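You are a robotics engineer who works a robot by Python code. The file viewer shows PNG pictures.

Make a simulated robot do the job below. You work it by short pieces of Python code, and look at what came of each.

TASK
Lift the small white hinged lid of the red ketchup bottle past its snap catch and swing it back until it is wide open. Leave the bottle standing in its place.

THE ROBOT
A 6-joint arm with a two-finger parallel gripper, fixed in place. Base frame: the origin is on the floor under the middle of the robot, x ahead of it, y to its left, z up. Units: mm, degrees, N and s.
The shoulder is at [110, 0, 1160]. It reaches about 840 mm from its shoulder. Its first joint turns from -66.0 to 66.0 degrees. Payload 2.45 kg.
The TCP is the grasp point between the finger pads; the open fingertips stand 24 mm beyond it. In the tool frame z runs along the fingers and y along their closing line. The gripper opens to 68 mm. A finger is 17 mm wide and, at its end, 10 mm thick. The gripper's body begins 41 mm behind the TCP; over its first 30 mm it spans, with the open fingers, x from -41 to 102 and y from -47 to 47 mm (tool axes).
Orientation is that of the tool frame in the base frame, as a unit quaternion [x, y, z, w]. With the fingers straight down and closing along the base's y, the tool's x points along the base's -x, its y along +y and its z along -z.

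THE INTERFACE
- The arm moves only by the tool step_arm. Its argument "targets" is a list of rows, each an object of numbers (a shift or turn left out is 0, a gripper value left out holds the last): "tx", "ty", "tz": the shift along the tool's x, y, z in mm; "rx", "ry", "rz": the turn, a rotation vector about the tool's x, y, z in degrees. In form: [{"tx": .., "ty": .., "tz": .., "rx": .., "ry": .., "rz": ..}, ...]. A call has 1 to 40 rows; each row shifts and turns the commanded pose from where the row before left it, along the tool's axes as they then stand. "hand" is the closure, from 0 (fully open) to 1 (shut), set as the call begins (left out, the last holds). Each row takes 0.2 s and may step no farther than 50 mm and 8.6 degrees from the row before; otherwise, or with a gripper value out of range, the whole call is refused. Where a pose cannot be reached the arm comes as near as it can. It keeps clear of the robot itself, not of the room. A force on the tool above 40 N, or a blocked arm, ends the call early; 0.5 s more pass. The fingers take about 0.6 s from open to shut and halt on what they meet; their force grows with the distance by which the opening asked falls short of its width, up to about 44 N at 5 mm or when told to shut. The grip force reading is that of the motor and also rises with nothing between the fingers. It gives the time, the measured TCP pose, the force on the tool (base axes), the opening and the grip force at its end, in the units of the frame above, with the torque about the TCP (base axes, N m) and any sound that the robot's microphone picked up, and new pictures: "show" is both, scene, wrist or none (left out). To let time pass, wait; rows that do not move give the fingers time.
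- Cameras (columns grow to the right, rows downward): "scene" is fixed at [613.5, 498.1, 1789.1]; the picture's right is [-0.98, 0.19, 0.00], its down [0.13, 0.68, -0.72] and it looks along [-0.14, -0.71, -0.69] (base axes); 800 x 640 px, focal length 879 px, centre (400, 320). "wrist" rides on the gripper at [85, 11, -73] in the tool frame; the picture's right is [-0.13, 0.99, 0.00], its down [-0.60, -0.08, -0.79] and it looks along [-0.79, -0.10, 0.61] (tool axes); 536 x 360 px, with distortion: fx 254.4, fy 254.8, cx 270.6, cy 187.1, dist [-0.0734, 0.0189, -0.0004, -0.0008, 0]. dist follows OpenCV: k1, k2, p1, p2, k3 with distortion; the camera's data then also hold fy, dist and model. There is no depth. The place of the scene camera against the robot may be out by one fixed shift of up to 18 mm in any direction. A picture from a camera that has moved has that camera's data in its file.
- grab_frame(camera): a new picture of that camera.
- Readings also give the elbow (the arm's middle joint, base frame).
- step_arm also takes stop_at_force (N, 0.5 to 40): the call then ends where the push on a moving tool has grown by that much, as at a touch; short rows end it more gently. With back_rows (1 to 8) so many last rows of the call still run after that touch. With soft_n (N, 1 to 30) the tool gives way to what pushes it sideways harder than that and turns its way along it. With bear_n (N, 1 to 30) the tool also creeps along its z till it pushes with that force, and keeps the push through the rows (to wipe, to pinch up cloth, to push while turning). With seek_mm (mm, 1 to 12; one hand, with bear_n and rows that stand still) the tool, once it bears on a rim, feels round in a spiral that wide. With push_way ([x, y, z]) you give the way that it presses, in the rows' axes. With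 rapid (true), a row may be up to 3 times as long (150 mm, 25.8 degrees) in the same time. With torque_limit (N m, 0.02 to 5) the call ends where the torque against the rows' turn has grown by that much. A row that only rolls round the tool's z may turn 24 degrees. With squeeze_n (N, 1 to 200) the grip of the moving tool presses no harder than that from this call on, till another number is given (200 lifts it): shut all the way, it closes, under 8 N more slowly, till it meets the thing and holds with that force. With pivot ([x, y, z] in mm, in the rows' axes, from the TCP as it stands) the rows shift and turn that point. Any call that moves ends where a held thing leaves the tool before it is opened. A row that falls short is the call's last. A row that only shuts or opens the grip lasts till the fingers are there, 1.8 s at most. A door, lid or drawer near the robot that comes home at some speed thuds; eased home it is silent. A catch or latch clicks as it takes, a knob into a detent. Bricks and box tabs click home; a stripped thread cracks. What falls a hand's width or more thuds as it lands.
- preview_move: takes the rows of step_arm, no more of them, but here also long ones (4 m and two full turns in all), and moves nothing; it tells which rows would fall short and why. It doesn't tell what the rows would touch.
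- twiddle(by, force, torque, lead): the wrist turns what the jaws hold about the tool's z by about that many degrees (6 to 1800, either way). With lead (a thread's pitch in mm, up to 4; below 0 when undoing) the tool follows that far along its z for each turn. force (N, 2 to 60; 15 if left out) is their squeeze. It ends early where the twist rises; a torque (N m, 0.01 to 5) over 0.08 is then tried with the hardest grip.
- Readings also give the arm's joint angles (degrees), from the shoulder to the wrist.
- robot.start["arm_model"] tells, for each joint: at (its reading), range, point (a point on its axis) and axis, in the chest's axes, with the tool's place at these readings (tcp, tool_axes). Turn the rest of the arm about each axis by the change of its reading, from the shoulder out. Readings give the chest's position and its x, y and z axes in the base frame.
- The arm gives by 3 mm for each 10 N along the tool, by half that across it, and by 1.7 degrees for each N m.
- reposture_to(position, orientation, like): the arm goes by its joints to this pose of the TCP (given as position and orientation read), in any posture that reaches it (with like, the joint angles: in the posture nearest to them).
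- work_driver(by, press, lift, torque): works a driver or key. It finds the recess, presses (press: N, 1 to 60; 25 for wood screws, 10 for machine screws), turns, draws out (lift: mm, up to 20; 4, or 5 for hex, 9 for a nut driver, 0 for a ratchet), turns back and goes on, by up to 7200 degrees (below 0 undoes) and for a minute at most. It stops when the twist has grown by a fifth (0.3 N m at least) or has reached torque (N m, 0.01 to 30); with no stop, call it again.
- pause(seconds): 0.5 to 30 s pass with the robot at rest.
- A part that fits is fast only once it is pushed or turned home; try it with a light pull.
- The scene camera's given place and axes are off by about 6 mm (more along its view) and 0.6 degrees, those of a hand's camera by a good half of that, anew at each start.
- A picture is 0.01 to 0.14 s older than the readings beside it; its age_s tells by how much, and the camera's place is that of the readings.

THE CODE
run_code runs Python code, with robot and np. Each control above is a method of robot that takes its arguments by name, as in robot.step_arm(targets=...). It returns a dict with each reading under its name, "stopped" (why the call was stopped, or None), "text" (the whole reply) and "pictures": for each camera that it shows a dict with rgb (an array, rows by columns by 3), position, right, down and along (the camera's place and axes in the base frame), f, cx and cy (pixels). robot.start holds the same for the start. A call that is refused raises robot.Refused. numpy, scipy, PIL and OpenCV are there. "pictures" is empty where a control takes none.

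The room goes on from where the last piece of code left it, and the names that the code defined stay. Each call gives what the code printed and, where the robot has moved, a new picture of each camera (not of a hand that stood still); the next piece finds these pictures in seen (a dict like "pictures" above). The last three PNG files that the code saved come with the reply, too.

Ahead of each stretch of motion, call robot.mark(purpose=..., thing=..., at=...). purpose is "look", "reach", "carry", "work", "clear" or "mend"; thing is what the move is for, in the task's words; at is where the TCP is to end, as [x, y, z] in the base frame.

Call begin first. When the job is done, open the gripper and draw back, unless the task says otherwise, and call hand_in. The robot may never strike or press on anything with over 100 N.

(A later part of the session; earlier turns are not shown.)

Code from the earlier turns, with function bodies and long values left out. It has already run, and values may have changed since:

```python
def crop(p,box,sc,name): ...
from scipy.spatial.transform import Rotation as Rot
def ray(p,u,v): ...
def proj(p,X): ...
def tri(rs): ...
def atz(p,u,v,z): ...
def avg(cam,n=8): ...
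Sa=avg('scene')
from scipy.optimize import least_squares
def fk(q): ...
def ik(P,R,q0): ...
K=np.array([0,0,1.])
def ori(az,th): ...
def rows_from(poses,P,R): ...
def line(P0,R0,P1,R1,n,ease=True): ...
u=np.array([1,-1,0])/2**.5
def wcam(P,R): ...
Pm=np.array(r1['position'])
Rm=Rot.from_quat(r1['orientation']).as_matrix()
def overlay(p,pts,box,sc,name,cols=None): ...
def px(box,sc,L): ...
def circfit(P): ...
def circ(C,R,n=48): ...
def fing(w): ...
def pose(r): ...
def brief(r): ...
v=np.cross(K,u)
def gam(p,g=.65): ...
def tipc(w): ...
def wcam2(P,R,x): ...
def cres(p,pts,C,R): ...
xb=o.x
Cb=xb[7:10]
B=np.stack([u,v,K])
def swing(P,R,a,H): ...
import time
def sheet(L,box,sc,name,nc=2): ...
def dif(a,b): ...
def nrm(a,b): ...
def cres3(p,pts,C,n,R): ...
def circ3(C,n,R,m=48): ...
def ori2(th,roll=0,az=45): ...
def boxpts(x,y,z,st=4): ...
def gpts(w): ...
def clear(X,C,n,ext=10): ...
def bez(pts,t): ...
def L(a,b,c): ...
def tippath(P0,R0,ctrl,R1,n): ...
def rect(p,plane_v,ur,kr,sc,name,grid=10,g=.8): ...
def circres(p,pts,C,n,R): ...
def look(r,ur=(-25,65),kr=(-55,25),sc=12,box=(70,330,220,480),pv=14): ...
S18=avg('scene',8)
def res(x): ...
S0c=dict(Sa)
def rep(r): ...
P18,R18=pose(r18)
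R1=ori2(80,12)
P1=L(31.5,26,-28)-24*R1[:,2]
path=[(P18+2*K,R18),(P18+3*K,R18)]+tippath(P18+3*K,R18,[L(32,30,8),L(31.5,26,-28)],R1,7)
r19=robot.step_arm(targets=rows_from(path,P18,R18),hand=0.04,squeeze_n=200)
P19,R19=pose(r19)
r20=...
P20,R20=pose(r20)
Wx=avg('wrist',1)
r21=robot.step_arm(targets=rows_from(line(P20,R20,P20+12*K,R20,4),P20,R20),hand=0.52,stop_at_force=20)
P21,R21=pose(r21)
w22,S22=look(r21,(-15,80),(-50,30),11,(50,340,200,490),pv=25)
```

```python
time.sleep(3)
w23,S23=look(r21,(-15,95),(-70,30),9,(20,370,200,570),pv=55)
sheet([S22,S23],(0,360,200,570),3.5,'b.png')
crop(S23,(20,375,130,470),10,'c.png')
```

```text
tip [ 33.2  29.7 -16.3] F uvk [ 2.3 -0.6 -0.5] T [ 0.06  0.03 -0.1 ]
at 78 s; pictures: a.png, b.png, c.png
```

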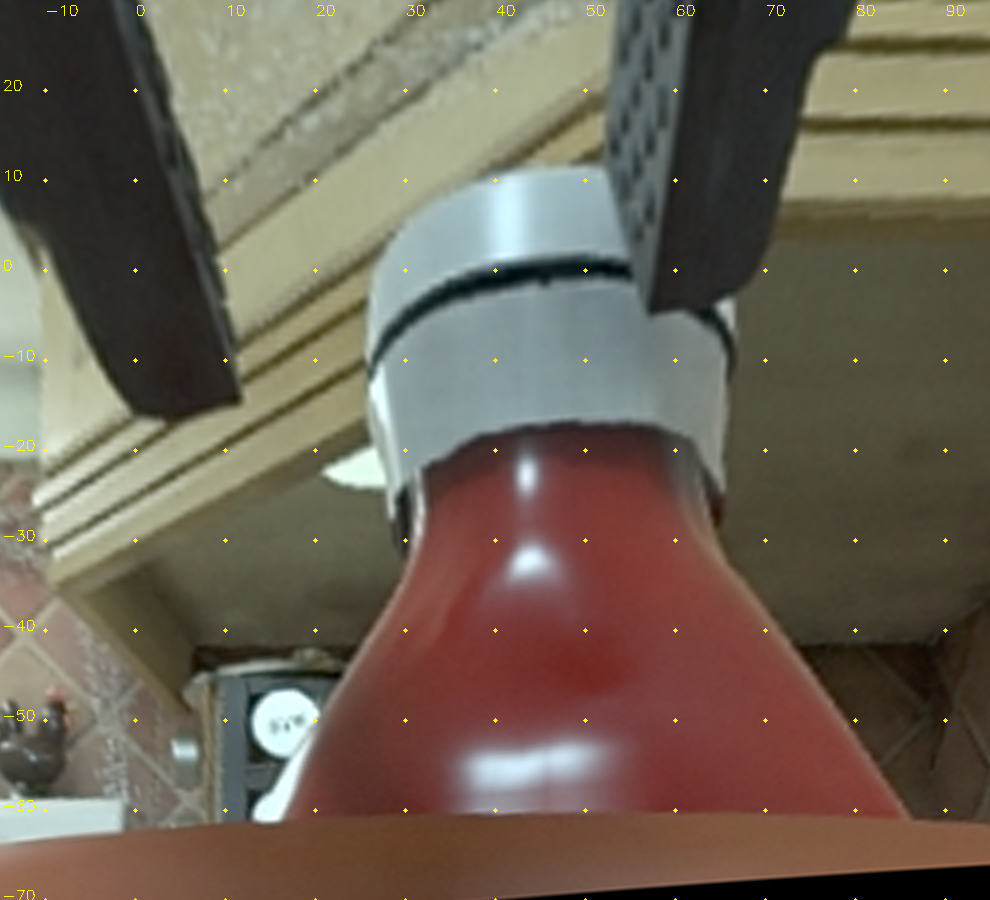

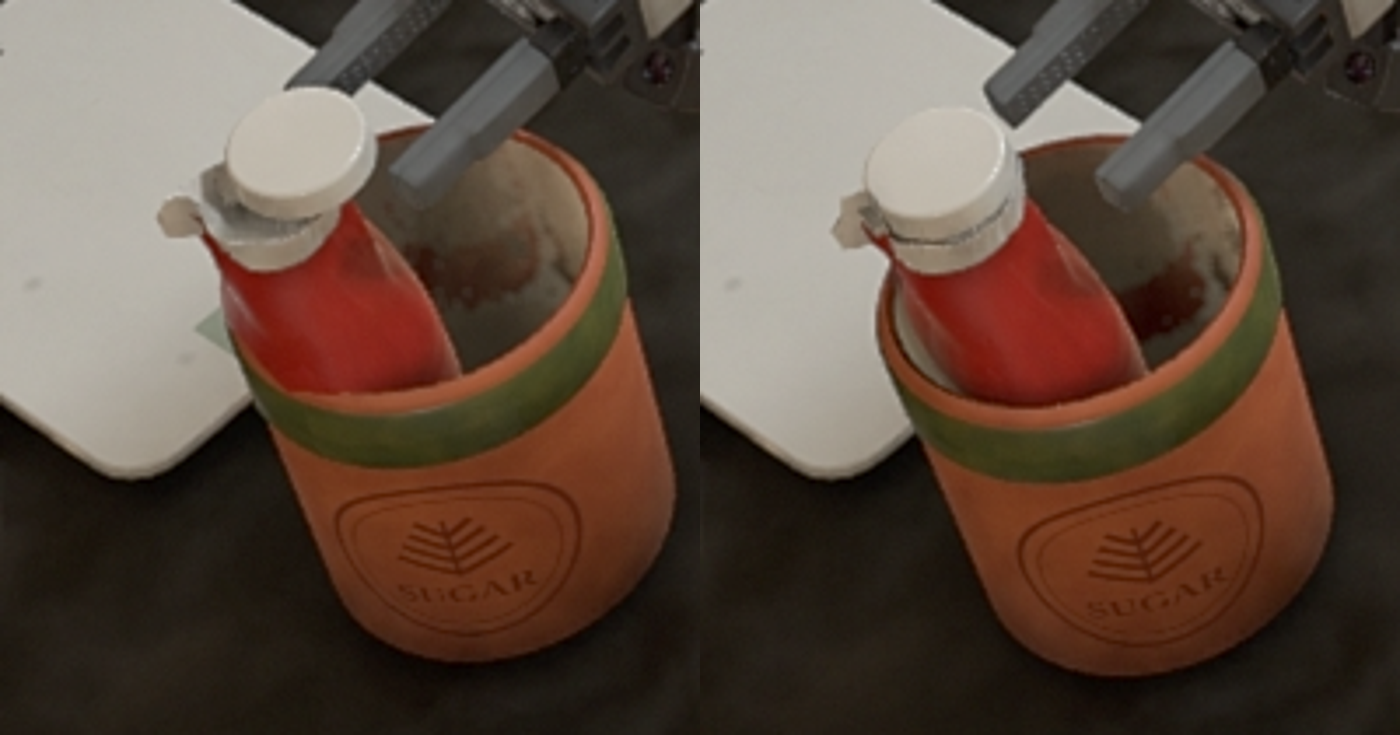

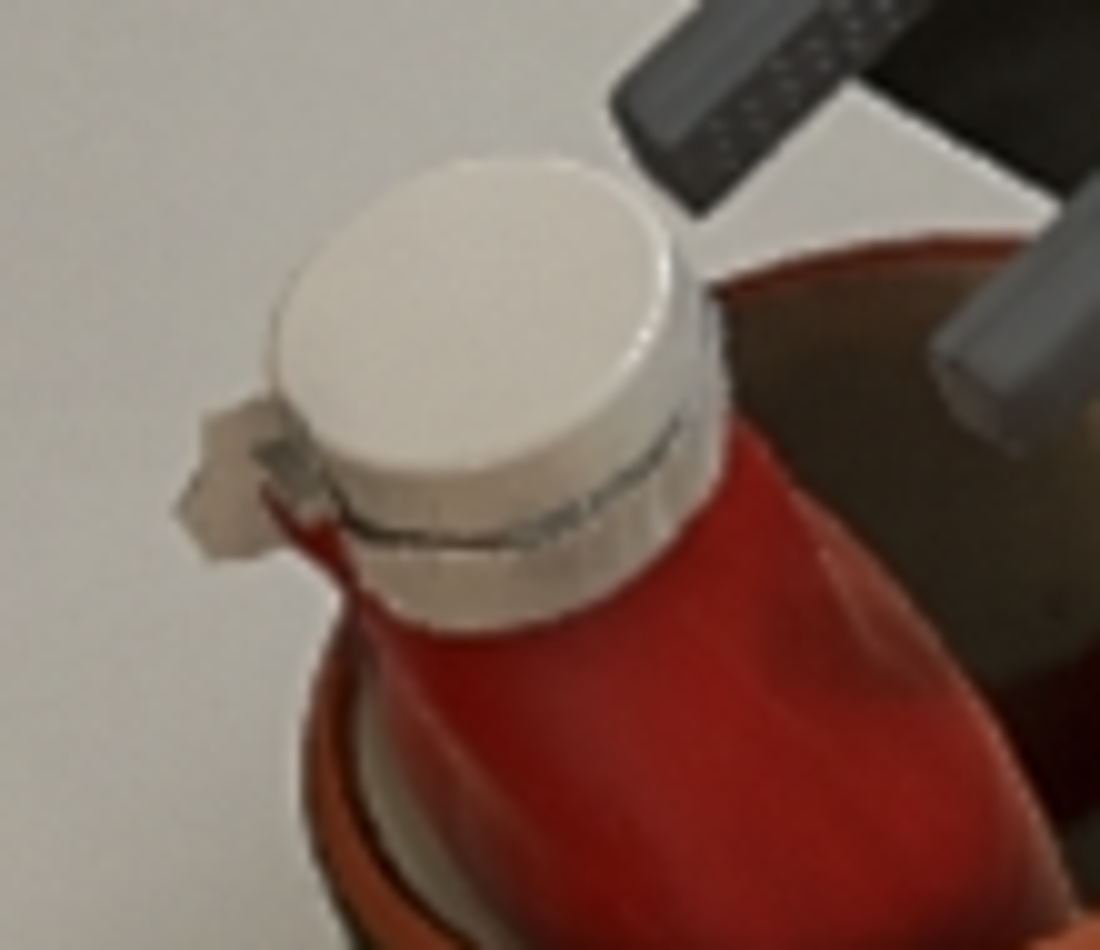

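```python
time.sleep(2)
S24=avg('scene',2);S24['position']=S18['position']
sheet([S23,S24],(0,360,200,570),3.5,'a.png')
crop(gam(S24,.8),(20,370,200,570),5,'b.png')
crop(gam(Sa,.8),(70,370,250,570),5,'c.png')
```

```text
at 78 s; pictures: a.png, b.png, c.png
```

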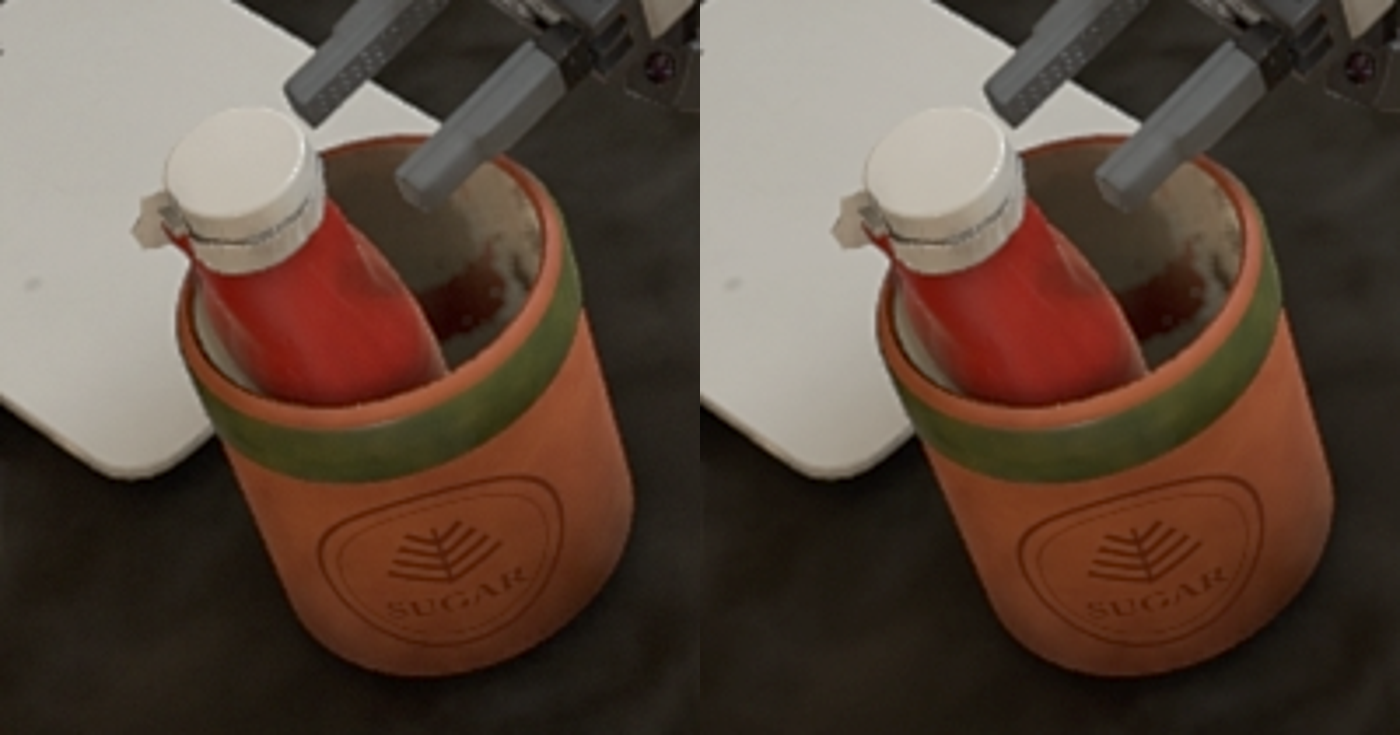

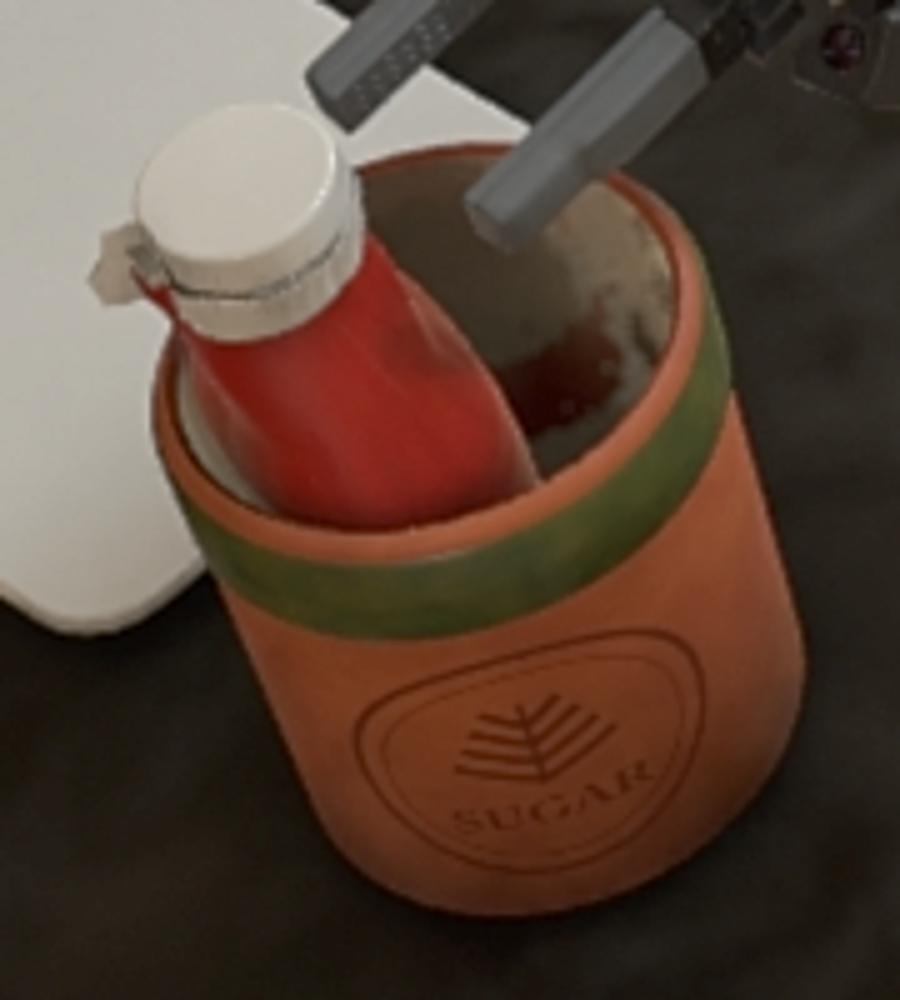

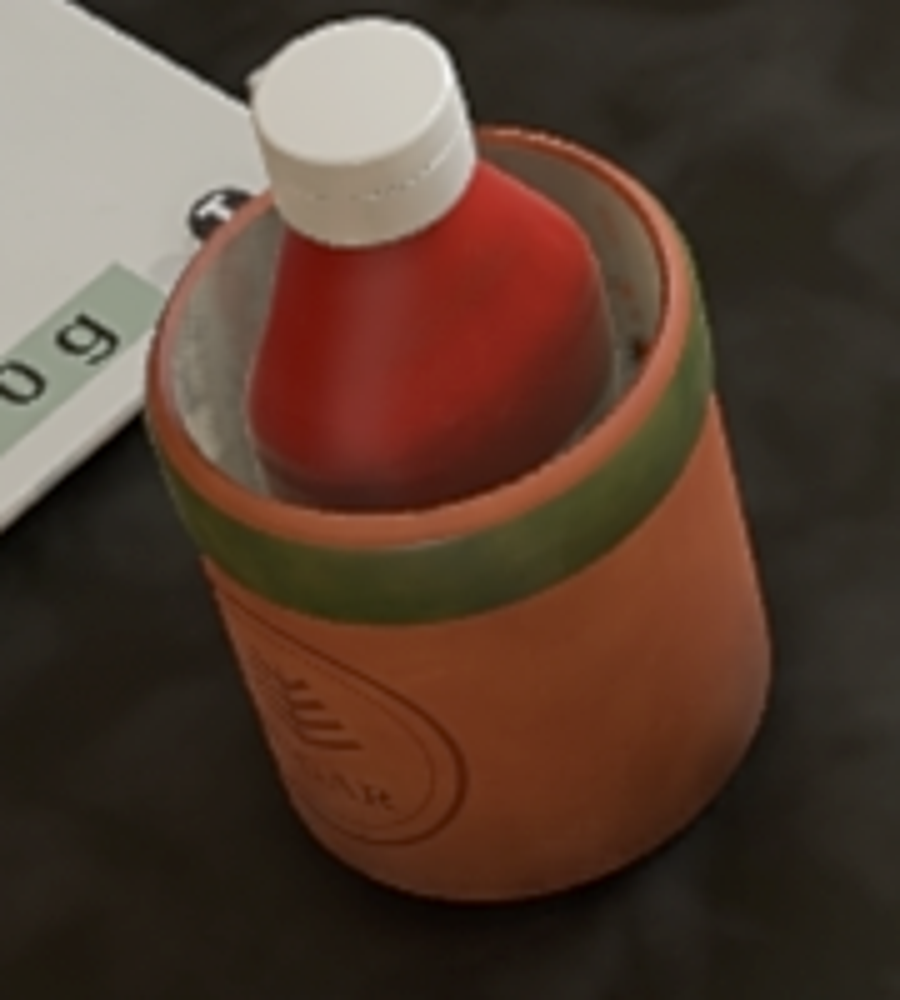

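```python
# rim height from first wrist view and scene
w1=wcam2(Pm+xb[16:19],Rm,xb[:6])
rw=px((120,20),3.5,[(336,300),(803,290),(570,68),(400,140),(735,130),(400,475),(750,450)])
rim0=px((70,370),5,[(148,385),(697,300),(505,127),(370,548),(215,240),(575,470),(630,175),(205,495)])
rim2=px((20,370),5,[(154,410),(703,300),(490,143),(375,562),(580,490),(635,185),(220,515),(380,160),(670,390)])
o=least_squares(lambda x:np.r_[cres(w1,rw,x[:3],x[3]),cres(S0c,rim0,x[:3],x[3])],np.r_[Cb[:2],1050,56]);Pot0=o.x[:3];Rp=o.x[3];print(o.x,o.fun.round(1))
c,rr,e=circfit(np.array([atz(S24,*p,Pot0[2]) for p in rim2]));Pot2=np.r_[c,Pot0[2]];print(Pot2,rr,e,Pot2-Pot0)
def cylaz(p,q,C,R):
    o_,d=ray(p,*q);a=d[:2]@d[:2];m=o_[:2]-C[:2];b=m@d[:2];t=(-b-np.sqrt(b*b-a*(m@m-R*R)))/a;X=o_+t*d-C;return np.degrees(np.arctan2(X[1],X[0])),X[2]
print(cylaz(S0c,px((70,370),5,[(465,775)])[0],Pot0,55),cylaz(S24,px((20,370),5,[(703,690)])[0],Pot2,55))
ps=px((20,375),10,[(272,355),(320,440),(440,475),(570,430),(660,320),(665,235),(600,170),(510,155),(380,200),(300,280)])
Cl=tri([ray(S24,*ps.mean(0)),(w23['position'],(L(46,55,0)-w23['position'])/np.linalg.norm(L(46,55,0)-w23['position']))]);print(Cl,B@(Cl[0]-Cb));Cl=Cl[0]
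for phi in (190,200,210):
    e_=np.array([np.cos(np.radians(phi)),np.sin(np.radians(phi)),0])
    R1=ori(phi+90,0);P1=Pot2+(Rp-2.5)*e_-22*K+24*K
    print(phi,ik(P1,R1,r21['joint angles']))
```

```text
[ 735.70622106 -141.68885368 1048.8561226    57.70959732] [ 0.  -0.3  0.4  0.7  1.   1.4 -0.9 -0.4  1.4  0.3  0.7 -1.9 -2.1 -0.1 -0.2]
[ 786.65558471 -147.44680803 1048.8561226 ] 56.94982411039155 [ 0.2  0.9  0.   0.8 -0.1 -0.3 -0.8  0.1 -0.9] [50.94936365 -5.75795435  0.        ]
(np.float64(82.95366111310442), np.float64(-88.4664104617824)) (np.float64(138.75906703960206), np.float64(-89.63127744327141))
(array([ 806.97481638, -133.19685282, 1125.18021137]), [np.float64(1.295291541187187), np.float64(1.2952915411870292)]) [45.36591276 56.77262581 -0.1913338 ]
190 (array([ 1.40986701e+01,  6.49981867e+01,  0.00000000e+00,  3.65392097e+01, -1.95261295e-03,  7.84530518e+01, -1.14095843e+02]), np.float64(5.946801127418736e-13))
200 (array([ 1.48444926e+01,  6.70291112e+01,  0.00000000e+00,  3.27234288e+01, -1.95402483e-03,  8.02379081e+01, -1.24841591e+02]), np.float64(3.9745033875410883e-13))
210 (array([ 1.54936307e+01,  7.03493506e+01,  0.00000000e+00,  2.64520697e+01, -1.95145288e-03,  8.31890278e+01, -1.35490608e+02]), np.float64(8.779338054053532e-10))
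at 78 s; pictures: none, as the robot has not moved
```

```python
bodyq=np.r_[boxpts((-41,41),(-47,47),(-71,-41),8),boxpts((70,105),(-12,35),(-100,-62),6),boxpts((-75,45),(-50,50),(-130,-71),10)]
def clear2(X,Ccap,Pot):
    d=X-Ccap;cap=np.hypot(np.maximum(np.hypot(d[:,0],d[:,1])-np.where(d[:,2]>-25,22,22+np.clip(-25-d[:,2],0,45)*.55),0),np.maximum(d[:,2]-3,0))
    e=X-Pot;pot=np.hypot(np.maximum(np.abs(np.hypot(e[:,0],e[:,1])-55.5)-3.5,0),np.maximum(e[:,2]-1,0))
    return round(cap.min()),round(pot.min())
phi=200;e_=np.array([np.cos(np.radians(phi)),np.sin(np.radians(phi)),0]);R1=ori(phi+90,0)
G=Pot2+55*e_
n=int(np.degrees(Rot.from_matrix(R21.T@R1).magnitude())/8.3+2.5);print(n)
T0=P21+24*R21[:,2]
path=tippath(P21,R21,[T0-25*v+5*K,G+55*K,G+15*K],R1,n)
q=r21['joint angles'];ok=True
for p,r in path:
    q,e=ik(p,r,q);a=clear2(p+gpts(32)@r.T,Cl,Pot2);b=clear2(p+bodyq@r.T,Cl,Pot2);print(q.round(),round(e,1),a,b);ok&=min(a+b)>=3 and e<.1
if ok:
    robot.mark(purpose='mend',thing='pot that the ketchup bottle stands in',at=[float(x) for x in (G+2*K).round()])
    r22=robot.step_arm(targets=rows_from(path,P21,R21),hand=0.56,squeeze_n=200);rep(r22);P22,R22=pose(r22)
    W=avg('wrist',3);w25=wcam2(P22,R22,xb[:6]);w25['rgb']=W['rgb']
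    overlay(gam(w25,.8),[circ(Pot2,57),circ(Pot2,52)],(0,0,536,360),2.5,'a.png')
```

```text
13
[  28.   59.    0.   61.   87.   69. -131.] 0.0 (6, 48) (69, 38)
[  28.   59.    0.   58.   80.   69. -129.] 0.0 (9, 47) (72, 47)
[  28.   59.    0.   54.   71.   70. -126.] 0.0 (11, 45) (74, 59)
[  28.   59.    0.   50.   62.   72. -124.] 0.0 (13, 43) (75, 69)
[  27.   60.    0.   46.   54.   74. -122.] 0.0 (15, 42) (73, 78)
[  26.   60.    0.   42.   46.   77. -121.] 0.0 (16, 41) (70, 86)
[  25.   61.    0.   38.   38.   79. -120.] 0.0 (18, 39) (64, 91)
[  23.   62.    0.   35.   31.   81. -120.] 0.0 (20, 38) (57, 94)
[  22.   63.    0.   32.   23.   83. -121.] 0.0 (22, 35) (47, 94)
[  20.   64.    0.   30.   16.   85. -122.] 0.0 (19, 32) (36, 92)
[  18.   65.    0.   29.    9.   86. -123.] 0.0 (15, 27) (24, 87)
[  16.   66.    0.   28.    3.   86. -124.] 0.0 (10, 23) (14, 82)
[  15.   66.    0.   28.   -0.   86. -125.] 0.0 (7, 20) (10, 79)
81.0 tip [ 15.6 -17.1 -60.7] F [0.1 1.  0.1] T [-0.01  0.01 -0.01] w 29.8 0.2 None []
at 81 s; pictures: scene, wrist, a.png
```

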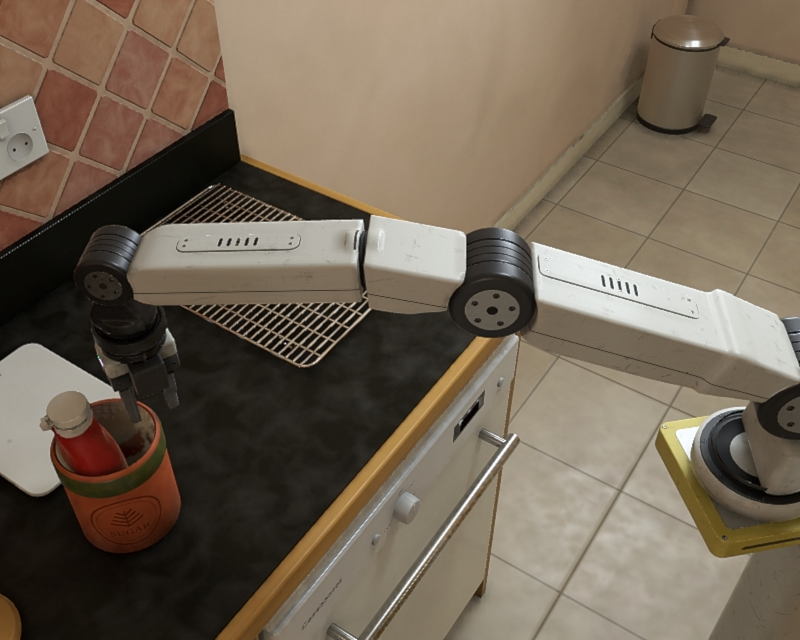

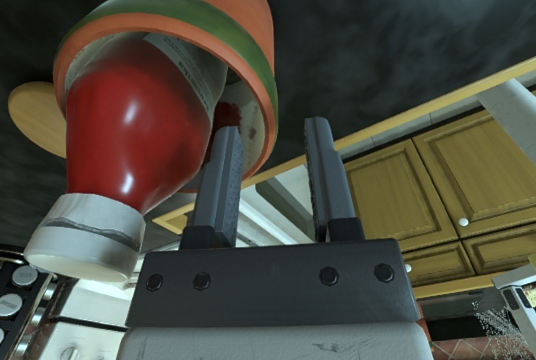

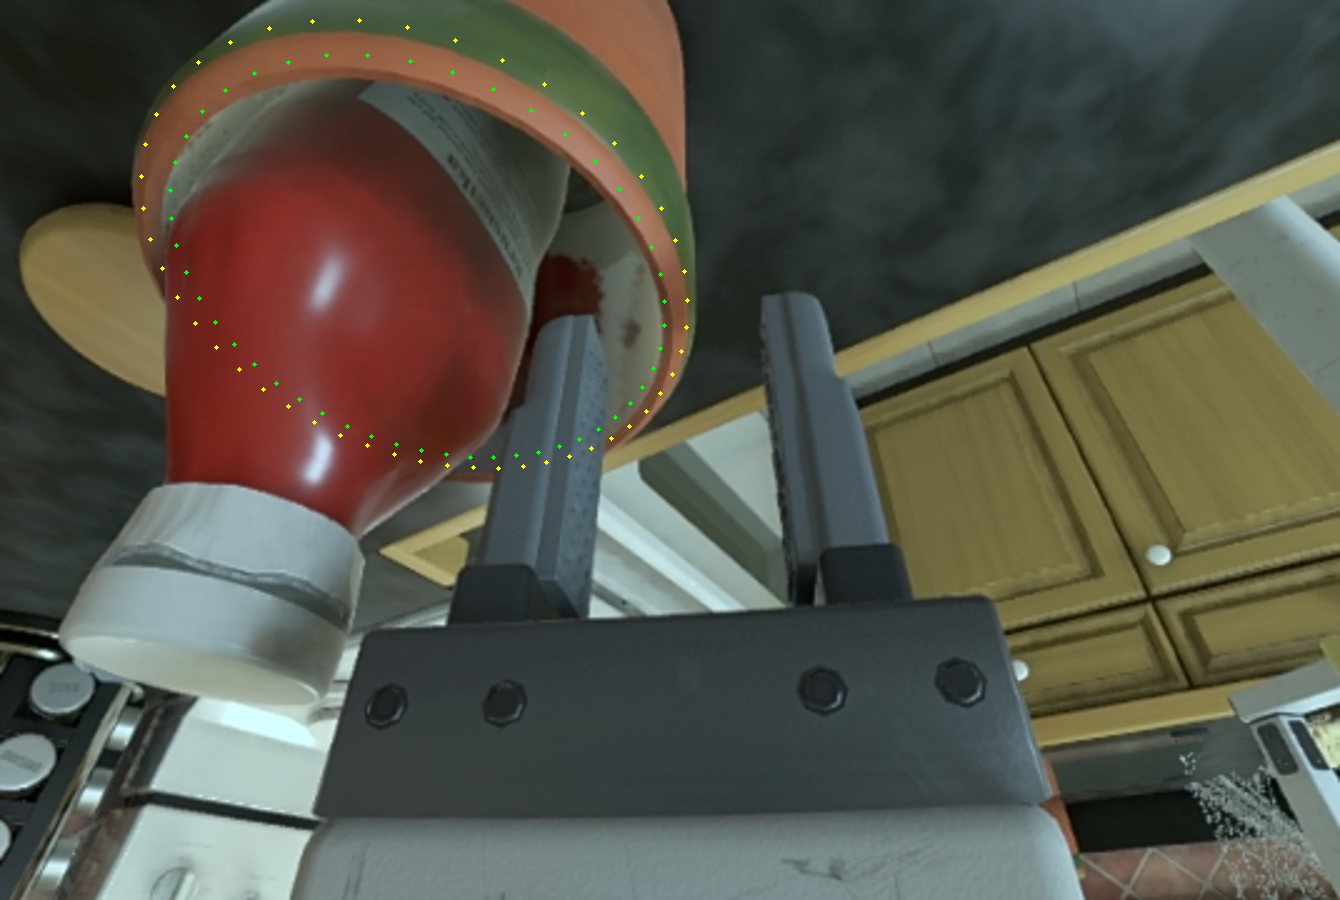

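```python
P1=G-19*K+24*K
robot.mark(purpose='mend',thing='pot that the ketchup bottle stands in',at=[float(x) for x in P1.round()])
r23=robot.step_arm(targets=rows_from(line(P22,R22,P1,R1,5),P22,R22),hand=0.76,stop_at_force=8);rep(r23)
if r23['stopped'] is None:
    r23=robot.step_arm(targets=[{},{},{}],hand=1,squeeze_n=30);rep(r23)
P23,R23=pose(r23);r24=r23
def potmove(P,R,c0,c1,a,n):
    w=np.ones(n);w[0]=w[-1]=.45;w[1]=w[-2]=.8;out=[]
    for t in np.cumsum(w)/w.sum():
        Q=Rot.from_rotvec(K*np.radians(a*t)).as_matrix();out.append((c0+(c1-c0)*t+Q@(P-c0),Q@R))
    return out
if r23['stopped'] is None and r23['gripper_force']>10 and r23['width']<10:
    path=potmove(P23,R23,Pot2,Pot0-6*u,-58,13)
    robot.mark(purpose='mend',thing='pot that the ketchup bottle stands in',at=[float(x) for x in path[-1][0].round()])
    r24=robot.step_arm(targets=rows_from(path,P23,R23));rep(r24)
P24,R24=pose(r24)
S25=avg('scene',1);S25['position']=S18['position'];W25=avg('wrist',1)
crop(gam(S25,.8),(60,340,260,570),4.5,'a.png');crop(gam(W25,.8),(0,0,330,330),3,'b.png')
```

```text
82.8 tip [ 17.  -17.8 -96.4] F [ 0.5 -0.6  0.1] T [-0.01  0.01 -0.03] w 16.5 0.1 None []
84.4 tip [ 18.4 -17.6 -96.8] F [1.4 3.  0.3] T [-0.02  0.08  0.01] w 4.8 26.1 None []
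87.3 tip [-58.6  -8.8 -95.8] F [ 5.9 -0.1  0. ] T [-0.11  0.19  0.04] w 4.8 26.4 None []
at 88 s; pictures: scene, wrist, a.png, b.png
```

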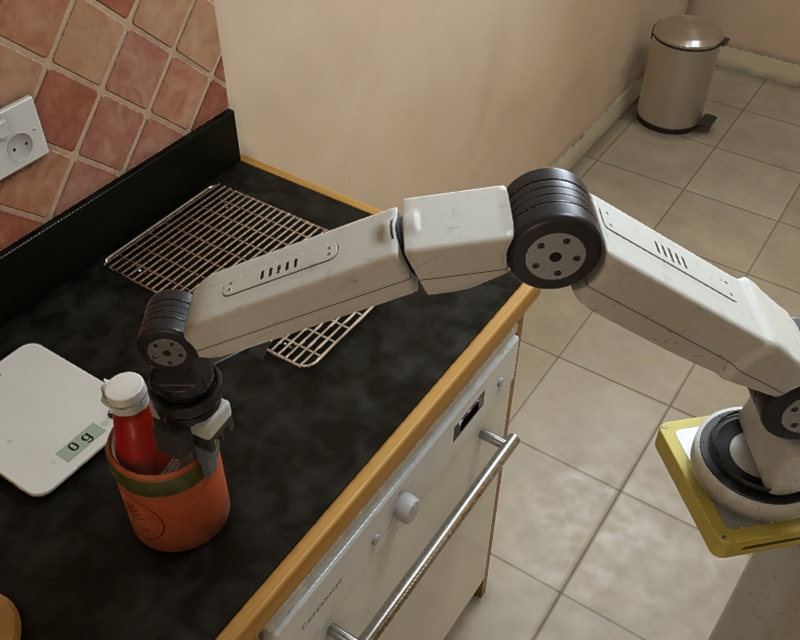

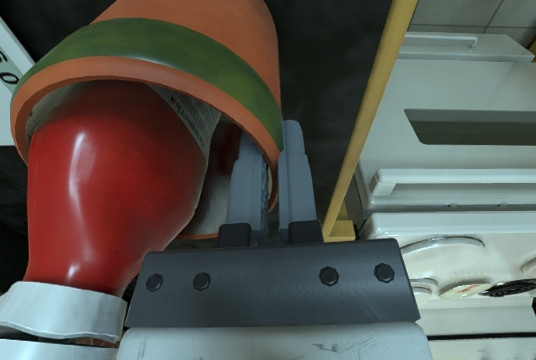

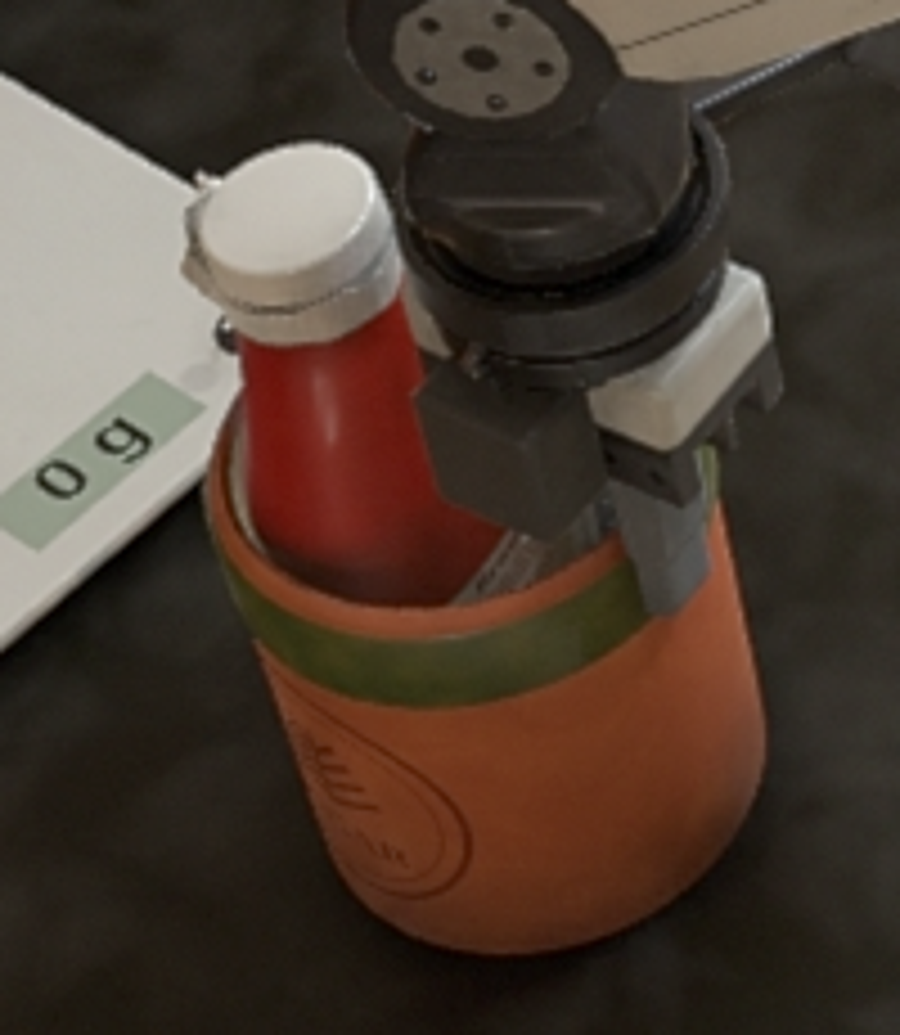

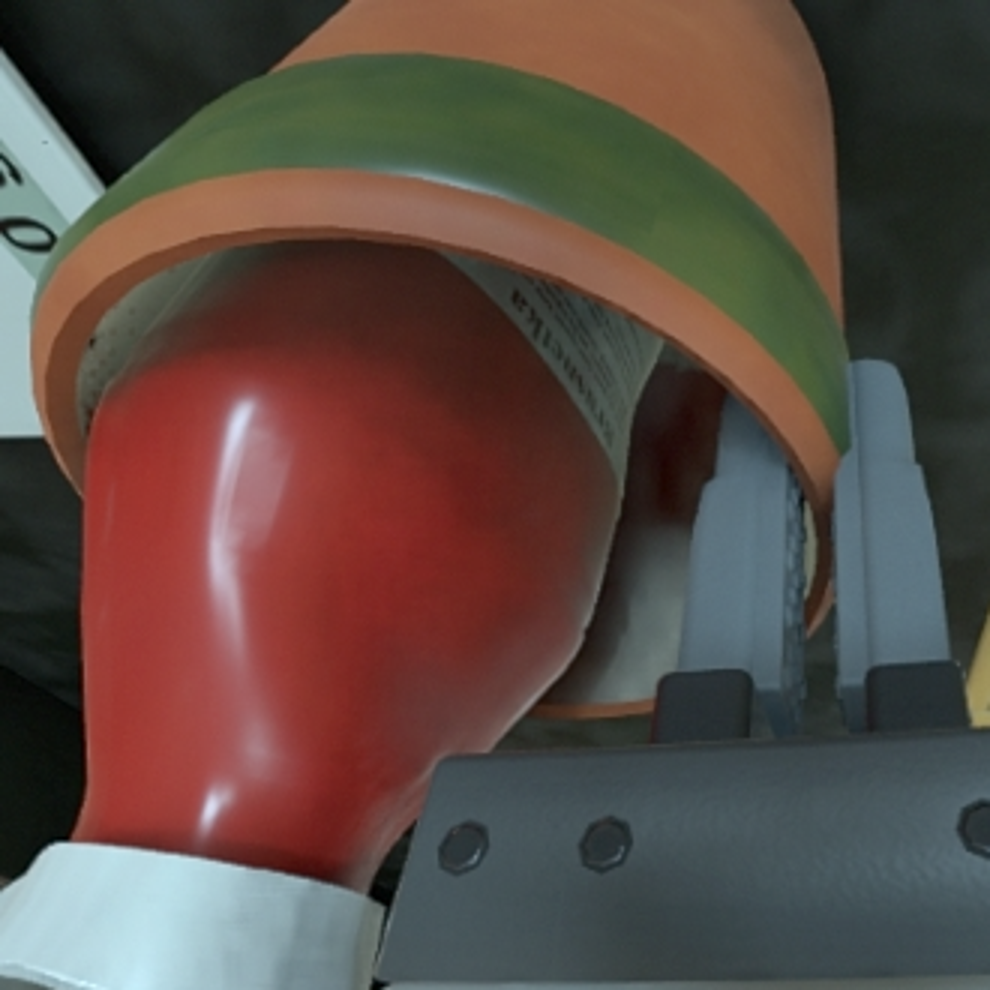

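```python
ps=px((60,340),4.5,[(200,230),(215,262),(262,278),(330,258),(375,200),(360,160),(305,143),(240,170)])
c,rr,e=circfit(np.array([atz(S25,*p,1123.5) for p in ps]));Cl=np.r_[c,1123.5];print(B@(Cl-Cb),rr,e)
Pot3=Pot0-6*u
psi=12
def frame(psi):
    a=np.radians(psi);return np.cos(a)*u+np.sin(a)*v,-np.sin(a)*u+np.cos(a)*v
u2,v2=frame(psi)
def ori3(th,roll): return Rot.from_rotvec(-v2*np.radians(roll)).as_matrix()@ori(45+psi,th)@np.diag([-1,-1,1.])
R1=ori3(78,0);T0=P24+24*R24[:,2]
up=[(P24,R24),(P24+3*K,R24),(P24+14*K,R24),(P24+30*K,R24)]
T1=Cl+3*u2-24*v2-10*K
n=int(np.degrees(Rot.from_matrix(R24.T@R1).magnitude())/8.3+2.5)
path=up+tippath(P24+30*K,R24,[T0+90*K-10*v2,Cl-25*u2-75*v2+25*K,T1-30*v2+8*K,T1],R1,n+1)
q=r24['joint angles'];ok=True
for i,(p,r) in enumerate(path):
    q,e=ik(p,r,q);a=clear2(p+gpts(20 if i<4 else 64)@r.T,Cl,Pot3);b=clear2(p+bodyq@r.T,Cl,Pot3);print(q.round(),round(e,1),a,b)
    if i>=4: ok&=min(a+b)>=1 and e<.1
print(ok)
```

```text
[16.96213575  7.1431111  -1.87154517] 19.891166446092242 [-0.3  0.5  0.6 -0.6 -0.5  0.4  1.  -1.2]
[ 10.  50.   0.  64.   0.  66. -63.] 0.0 (6, 7) (5, 44)
[ 10.  49.   0.  64.   0.  66. -63.] 0.0 (6, 7) (5, 47)
[ 10.  49.   0.  64.   0.  67. -63.] 0.0 (6, 7) (8, 58)
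[ 10.  48.   0.  63.   0.  69. -63.] 0.0 (10, 12) (8, 74)
[ 12.  46.   0.  64.   4.  68. -65.] 0.0 (0, 34) (11, 82)
[ 14.  44.   0.  65.  10.  68. -71.] 0.0 (0, 43) (25, 93)
[ 18.  42.   0.  66.  18.  67. -77.] 0.0 (2, 54) (43, 103)
[ 22.  43.   0.  65.  26.  68. -84.] 0.0 (4, 61) (58, 111)
[ 25.  44.   0.  63.  34.  70. -90.] 0.0 (12, 67) (71, 116)
[ 28.  46.   0.  61.  41.  72. -95.] 0.0 (19, 71) (81, 117)
[  30.   49.    0.   59.   49.   75. -100.] 0.0 (25, 72) (86, 113)
[  32.   53.    0.   56.   56.   77. -103.] 0.0 (29, 70) (87, 104)
[  33.   56.    0.   54.   63.   79. -107.] 0.0 (29, 66) (83, 91)
[  33.   60.    0.   52.   70.   82. -110.] 0.0 (25, 61) (76, 74)
[  33.   63.    0.   51.   76.   84. -113.] 0.0 (19, 57) (69, 60)
[  33.   64.    0.   51.   79.   85. -114.] 0.0 (16, 56) (64, 51)
False
at 88 s; pictures: none, as the robot has not moved
```

```python
Pu=P24+30*K
path=tippath(Pu,R24,[T0+75*K-45*u2-10*v2,Cl-25*u2-75*v2+20*K,T1-30*v2+8*K,T1],R1,n+1)
cl=[clear2(p+gpts(64)@r.T,Cl,Pot3)+clear2(p+bodyq@r.T,Cl,Pot3) for p,r in path];print(cl)
if np.min(cl[1:])>=3:
    robot.mark(purpose='clear',thing='pot that the ketchup bottle stands in',at=[float(x) for x in Pu.round()])
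    r25=robot.step_arm(targets=[{}]+rows_from(up,P24,R24),hand=0.72,squeeze_n=200);rep(r25);P25,R25=pose(r25)
    path=tippath(P25,R25,[T0+75*K-45*u2-10*v2,Cl-25*u2-75*v2+20*K,T1-30*v2+8*K,T1],R1,n+1)
    robot.mark(purpose='reach',thing='white hinged lid of the ketchup bottle',at=[float(x) for x in path[-1][0].round()])
    r26=robot.step_arm(targets=rows_from(path,P25,R25),hand=0);rep(r26);P26,R26=pose(r26)
    w26,S26=look(r26,(-30,70),(-60,25),11,(70,335,230,495),pv=7)
```

```text
[(0, 28, 16, 79), (10, 33, 28, 87), (17, 44, 41, 97), (15, 54, 54, 104), (14, 61, 66, 110), (19, 65, 77, 112), (23, 67, 83, 109), (27, 67, 85, 102), (28, 65, 83, 90), (25, 61, 76, 74), (19, 57, 69, 60), (16, 56, 64, 51)]
89.5 tip [-59.8  -7.6 -67.1] F [ 0.1  0.2 -0.4] T [-0.04 -0.01 -0.01] w 19.0 0.1 None []
92.4 tip [ 25.4 -16.1 -12.3] F [ 0.6 -0.6  0. ] T [ 0.02 -0.01 -0.04] w 67.4 0.2 None []
tip [ 25.4 -16.1 -12.3] F uvk [ 0.6 -0.6  0. ] T [ 0.02 -0.01 -0.04]
at 93 s; pictures: scene, wrist, a.png, b.png
```

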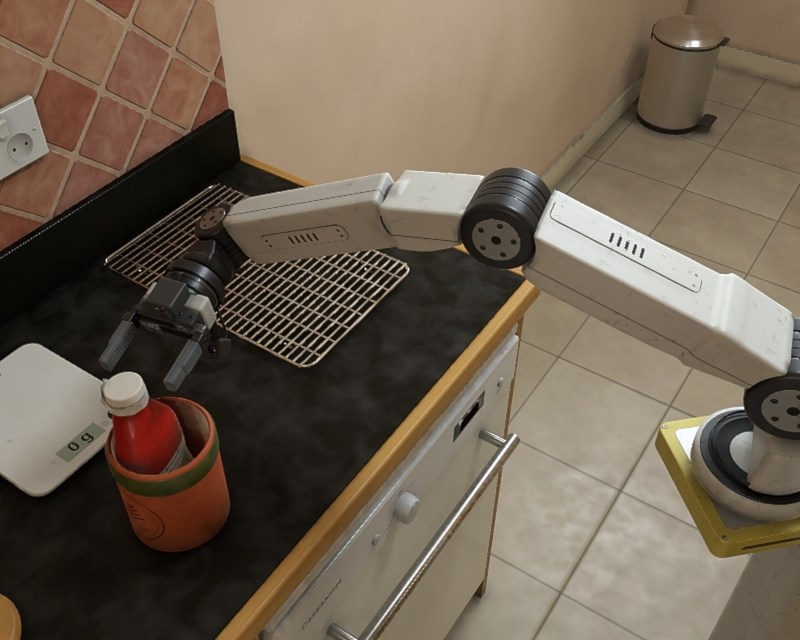

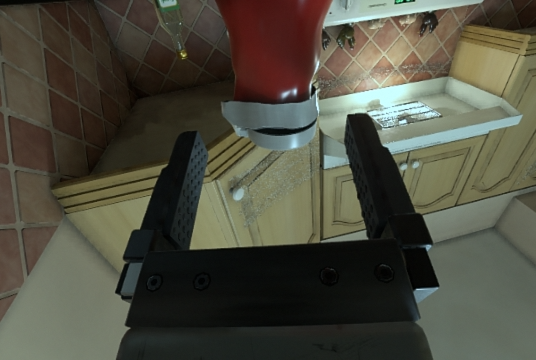

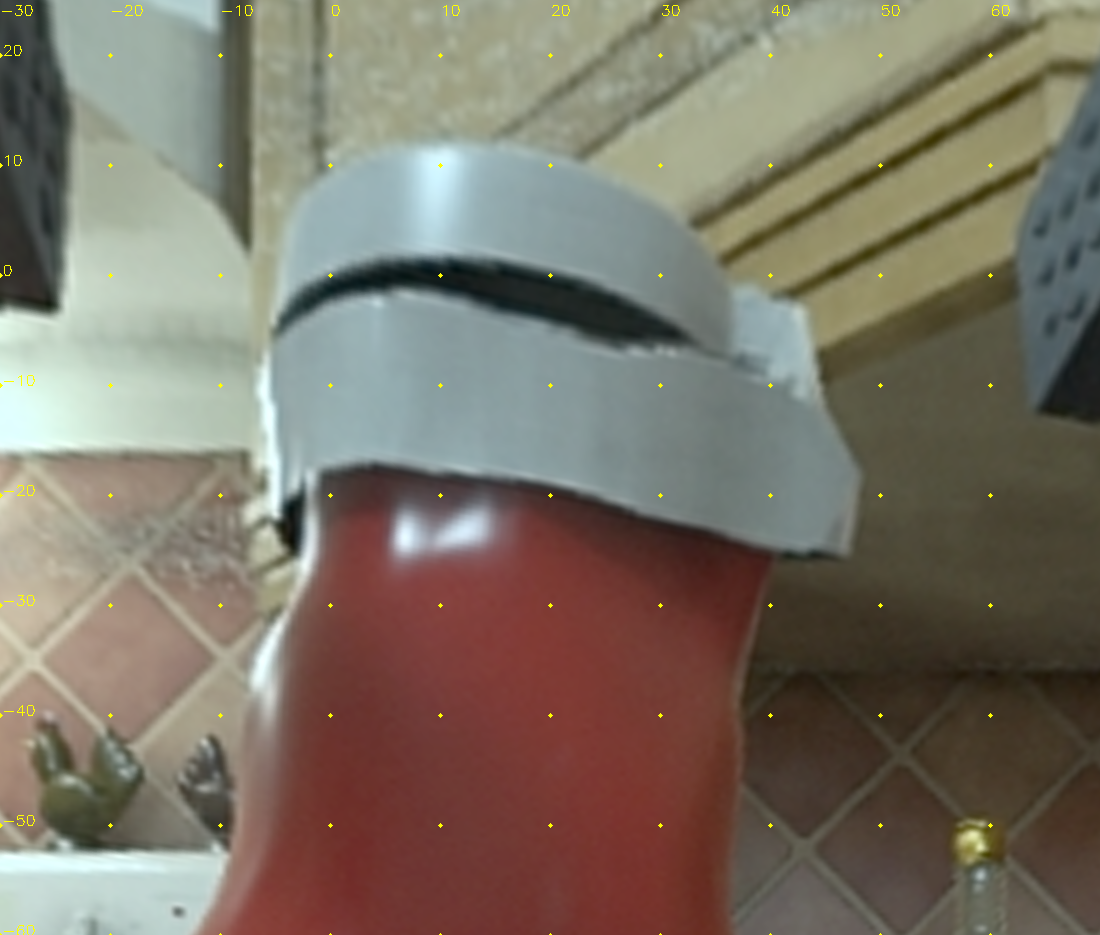

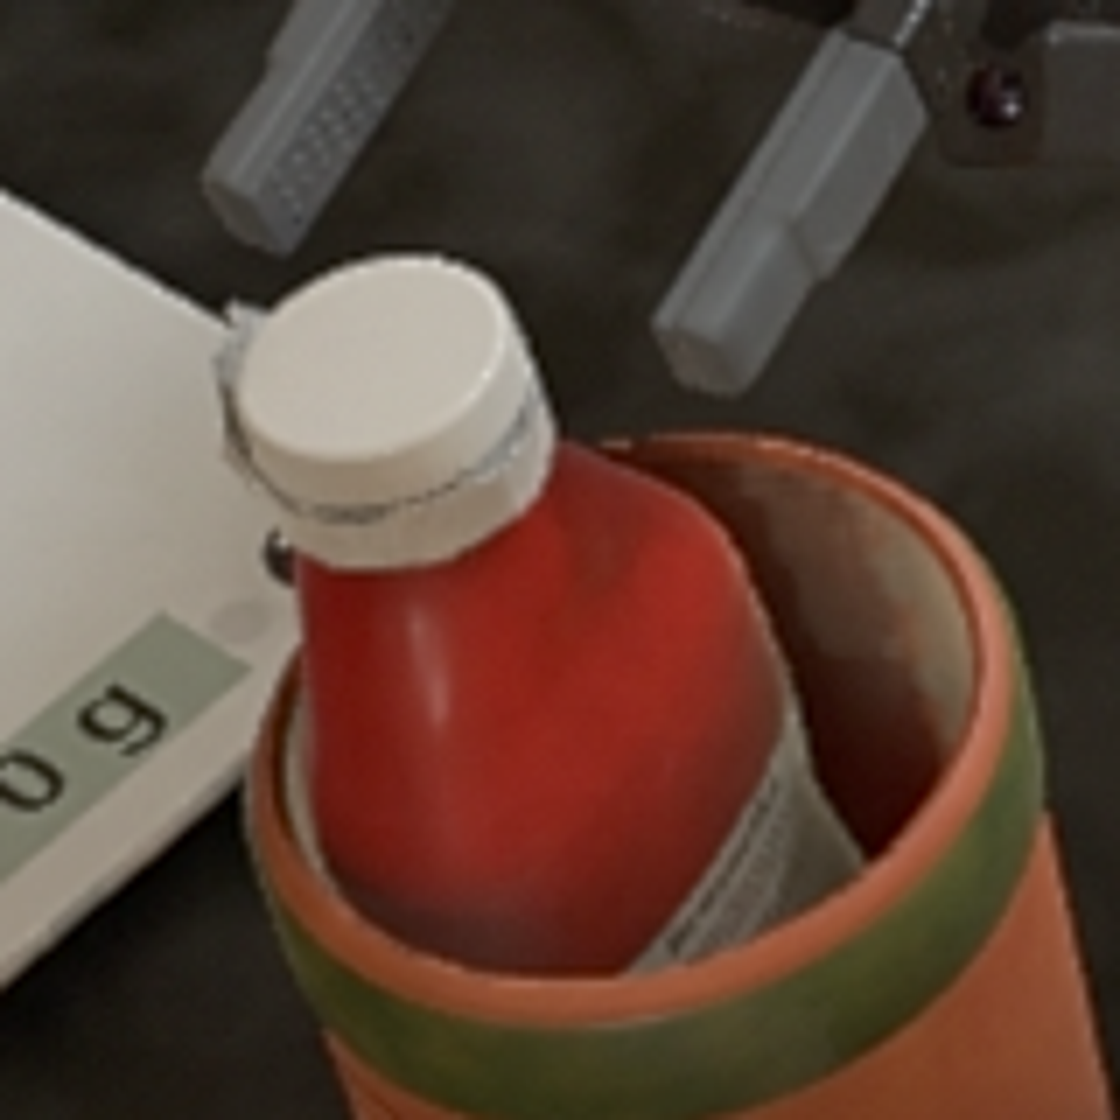

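```python
Cl=L(16.5,7,-1)
def M(a,b,c): return np.r_[(Cl+a*u2+b*v2)[:2],Cb[2]+c]
R1=ori3(78,10)
path=tippath(P26,R26,[M(3,-5,-26),M(2,18,-32.5)],R1,6)
robot.mark(purpose='reach',thing='white hinged lid of the ketchup bottle',at=[float(x) for x in path[-1][0].round()])
r27=robot.step_arm(targets=rows_from(path,P26,R26),hand=0.05);rep(r27)
Pa=path[-1][0]
pts=[M(-2,18,-32.5),M(-4,18,-32.5),M(-4,18,-32.5),M(-4,18,-31),M(-4.5,18,-28),M(-5,18,-25),M(-5.5,18,-22.5)]
path=[(p-24*R1[:,2],R1) for p in pts]
robot.mark(purpose='work',thing='white hinged lid of the ketchup bottle',at=[float(x) for x in (path[-1][0]+9*K).round()])
r28=robot.step_arm(targets=rows_from(path,Pa,R1),hand=0.48,show='both');rep(r28)
r29=r28
if r28['stopped'] is None and np.linalg.norm(r28['contact_force'])<25:
    Pa=path[-1][0]
    r29=robot.step_arm(targets=rows_from(line(Pa,R1,Pa+9*K-2*u2,R1,3),Pa,R1),stop_at_force=20,show='both');rep(r29)
print(r29['text'])
sheet([r28['pictures']['wrist'],r29['pictures']['wrist']],(190,90,350,240),4,'c.png')
sheet([r28['pictures']['scene'],r29['pictures']['scene']],(70,335,240,560),4,'b.png')
```

```text
94.2 tip [ 14.2  24.3 -32.1] F [-0.6  0.4 -0.2] T [0.04 0.02 0.02] w 64.7 0.0 None []
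96.0 tip [  7.8  23.7 -31.9] F [ 2.4 -1.  -3.4] T [-0.01  0.08 -0.01] w 35.3 5.4 stopped in row 6: the held thing left the tool; the commanded pose is now the measured one []
clock: 96.0
position: [743.4, -149.2, 1098.4]
orientation: [-0.413, 0.658, 0.241, 0.582]
contact_force: [1.0, -2.4, -3.4]
torque: [0.05, 0.06, -0.01]
width: 35.3
gripper_force: 5.4
joint angles: [28.6, 62.7, 0.0, 56.9, 82.9, 78.4, -127.8]
elbow: [368.9, -140.7, 1281.5]
joints allow a turn about the tool's z of: [300.0, -40.0]
chest position: [110.5, -0.9, 1160.5]
chest axes: [[1.0, 0.0, -0.0001], [0.0, 1.0, 0.0001], [0.0001, -0.0001, 1.0]]
stopped in row 6: the held thing left the tool; the commanded pose is now the measured one
at 96 s; pictures: scene, wrist, c.png, b.png
```

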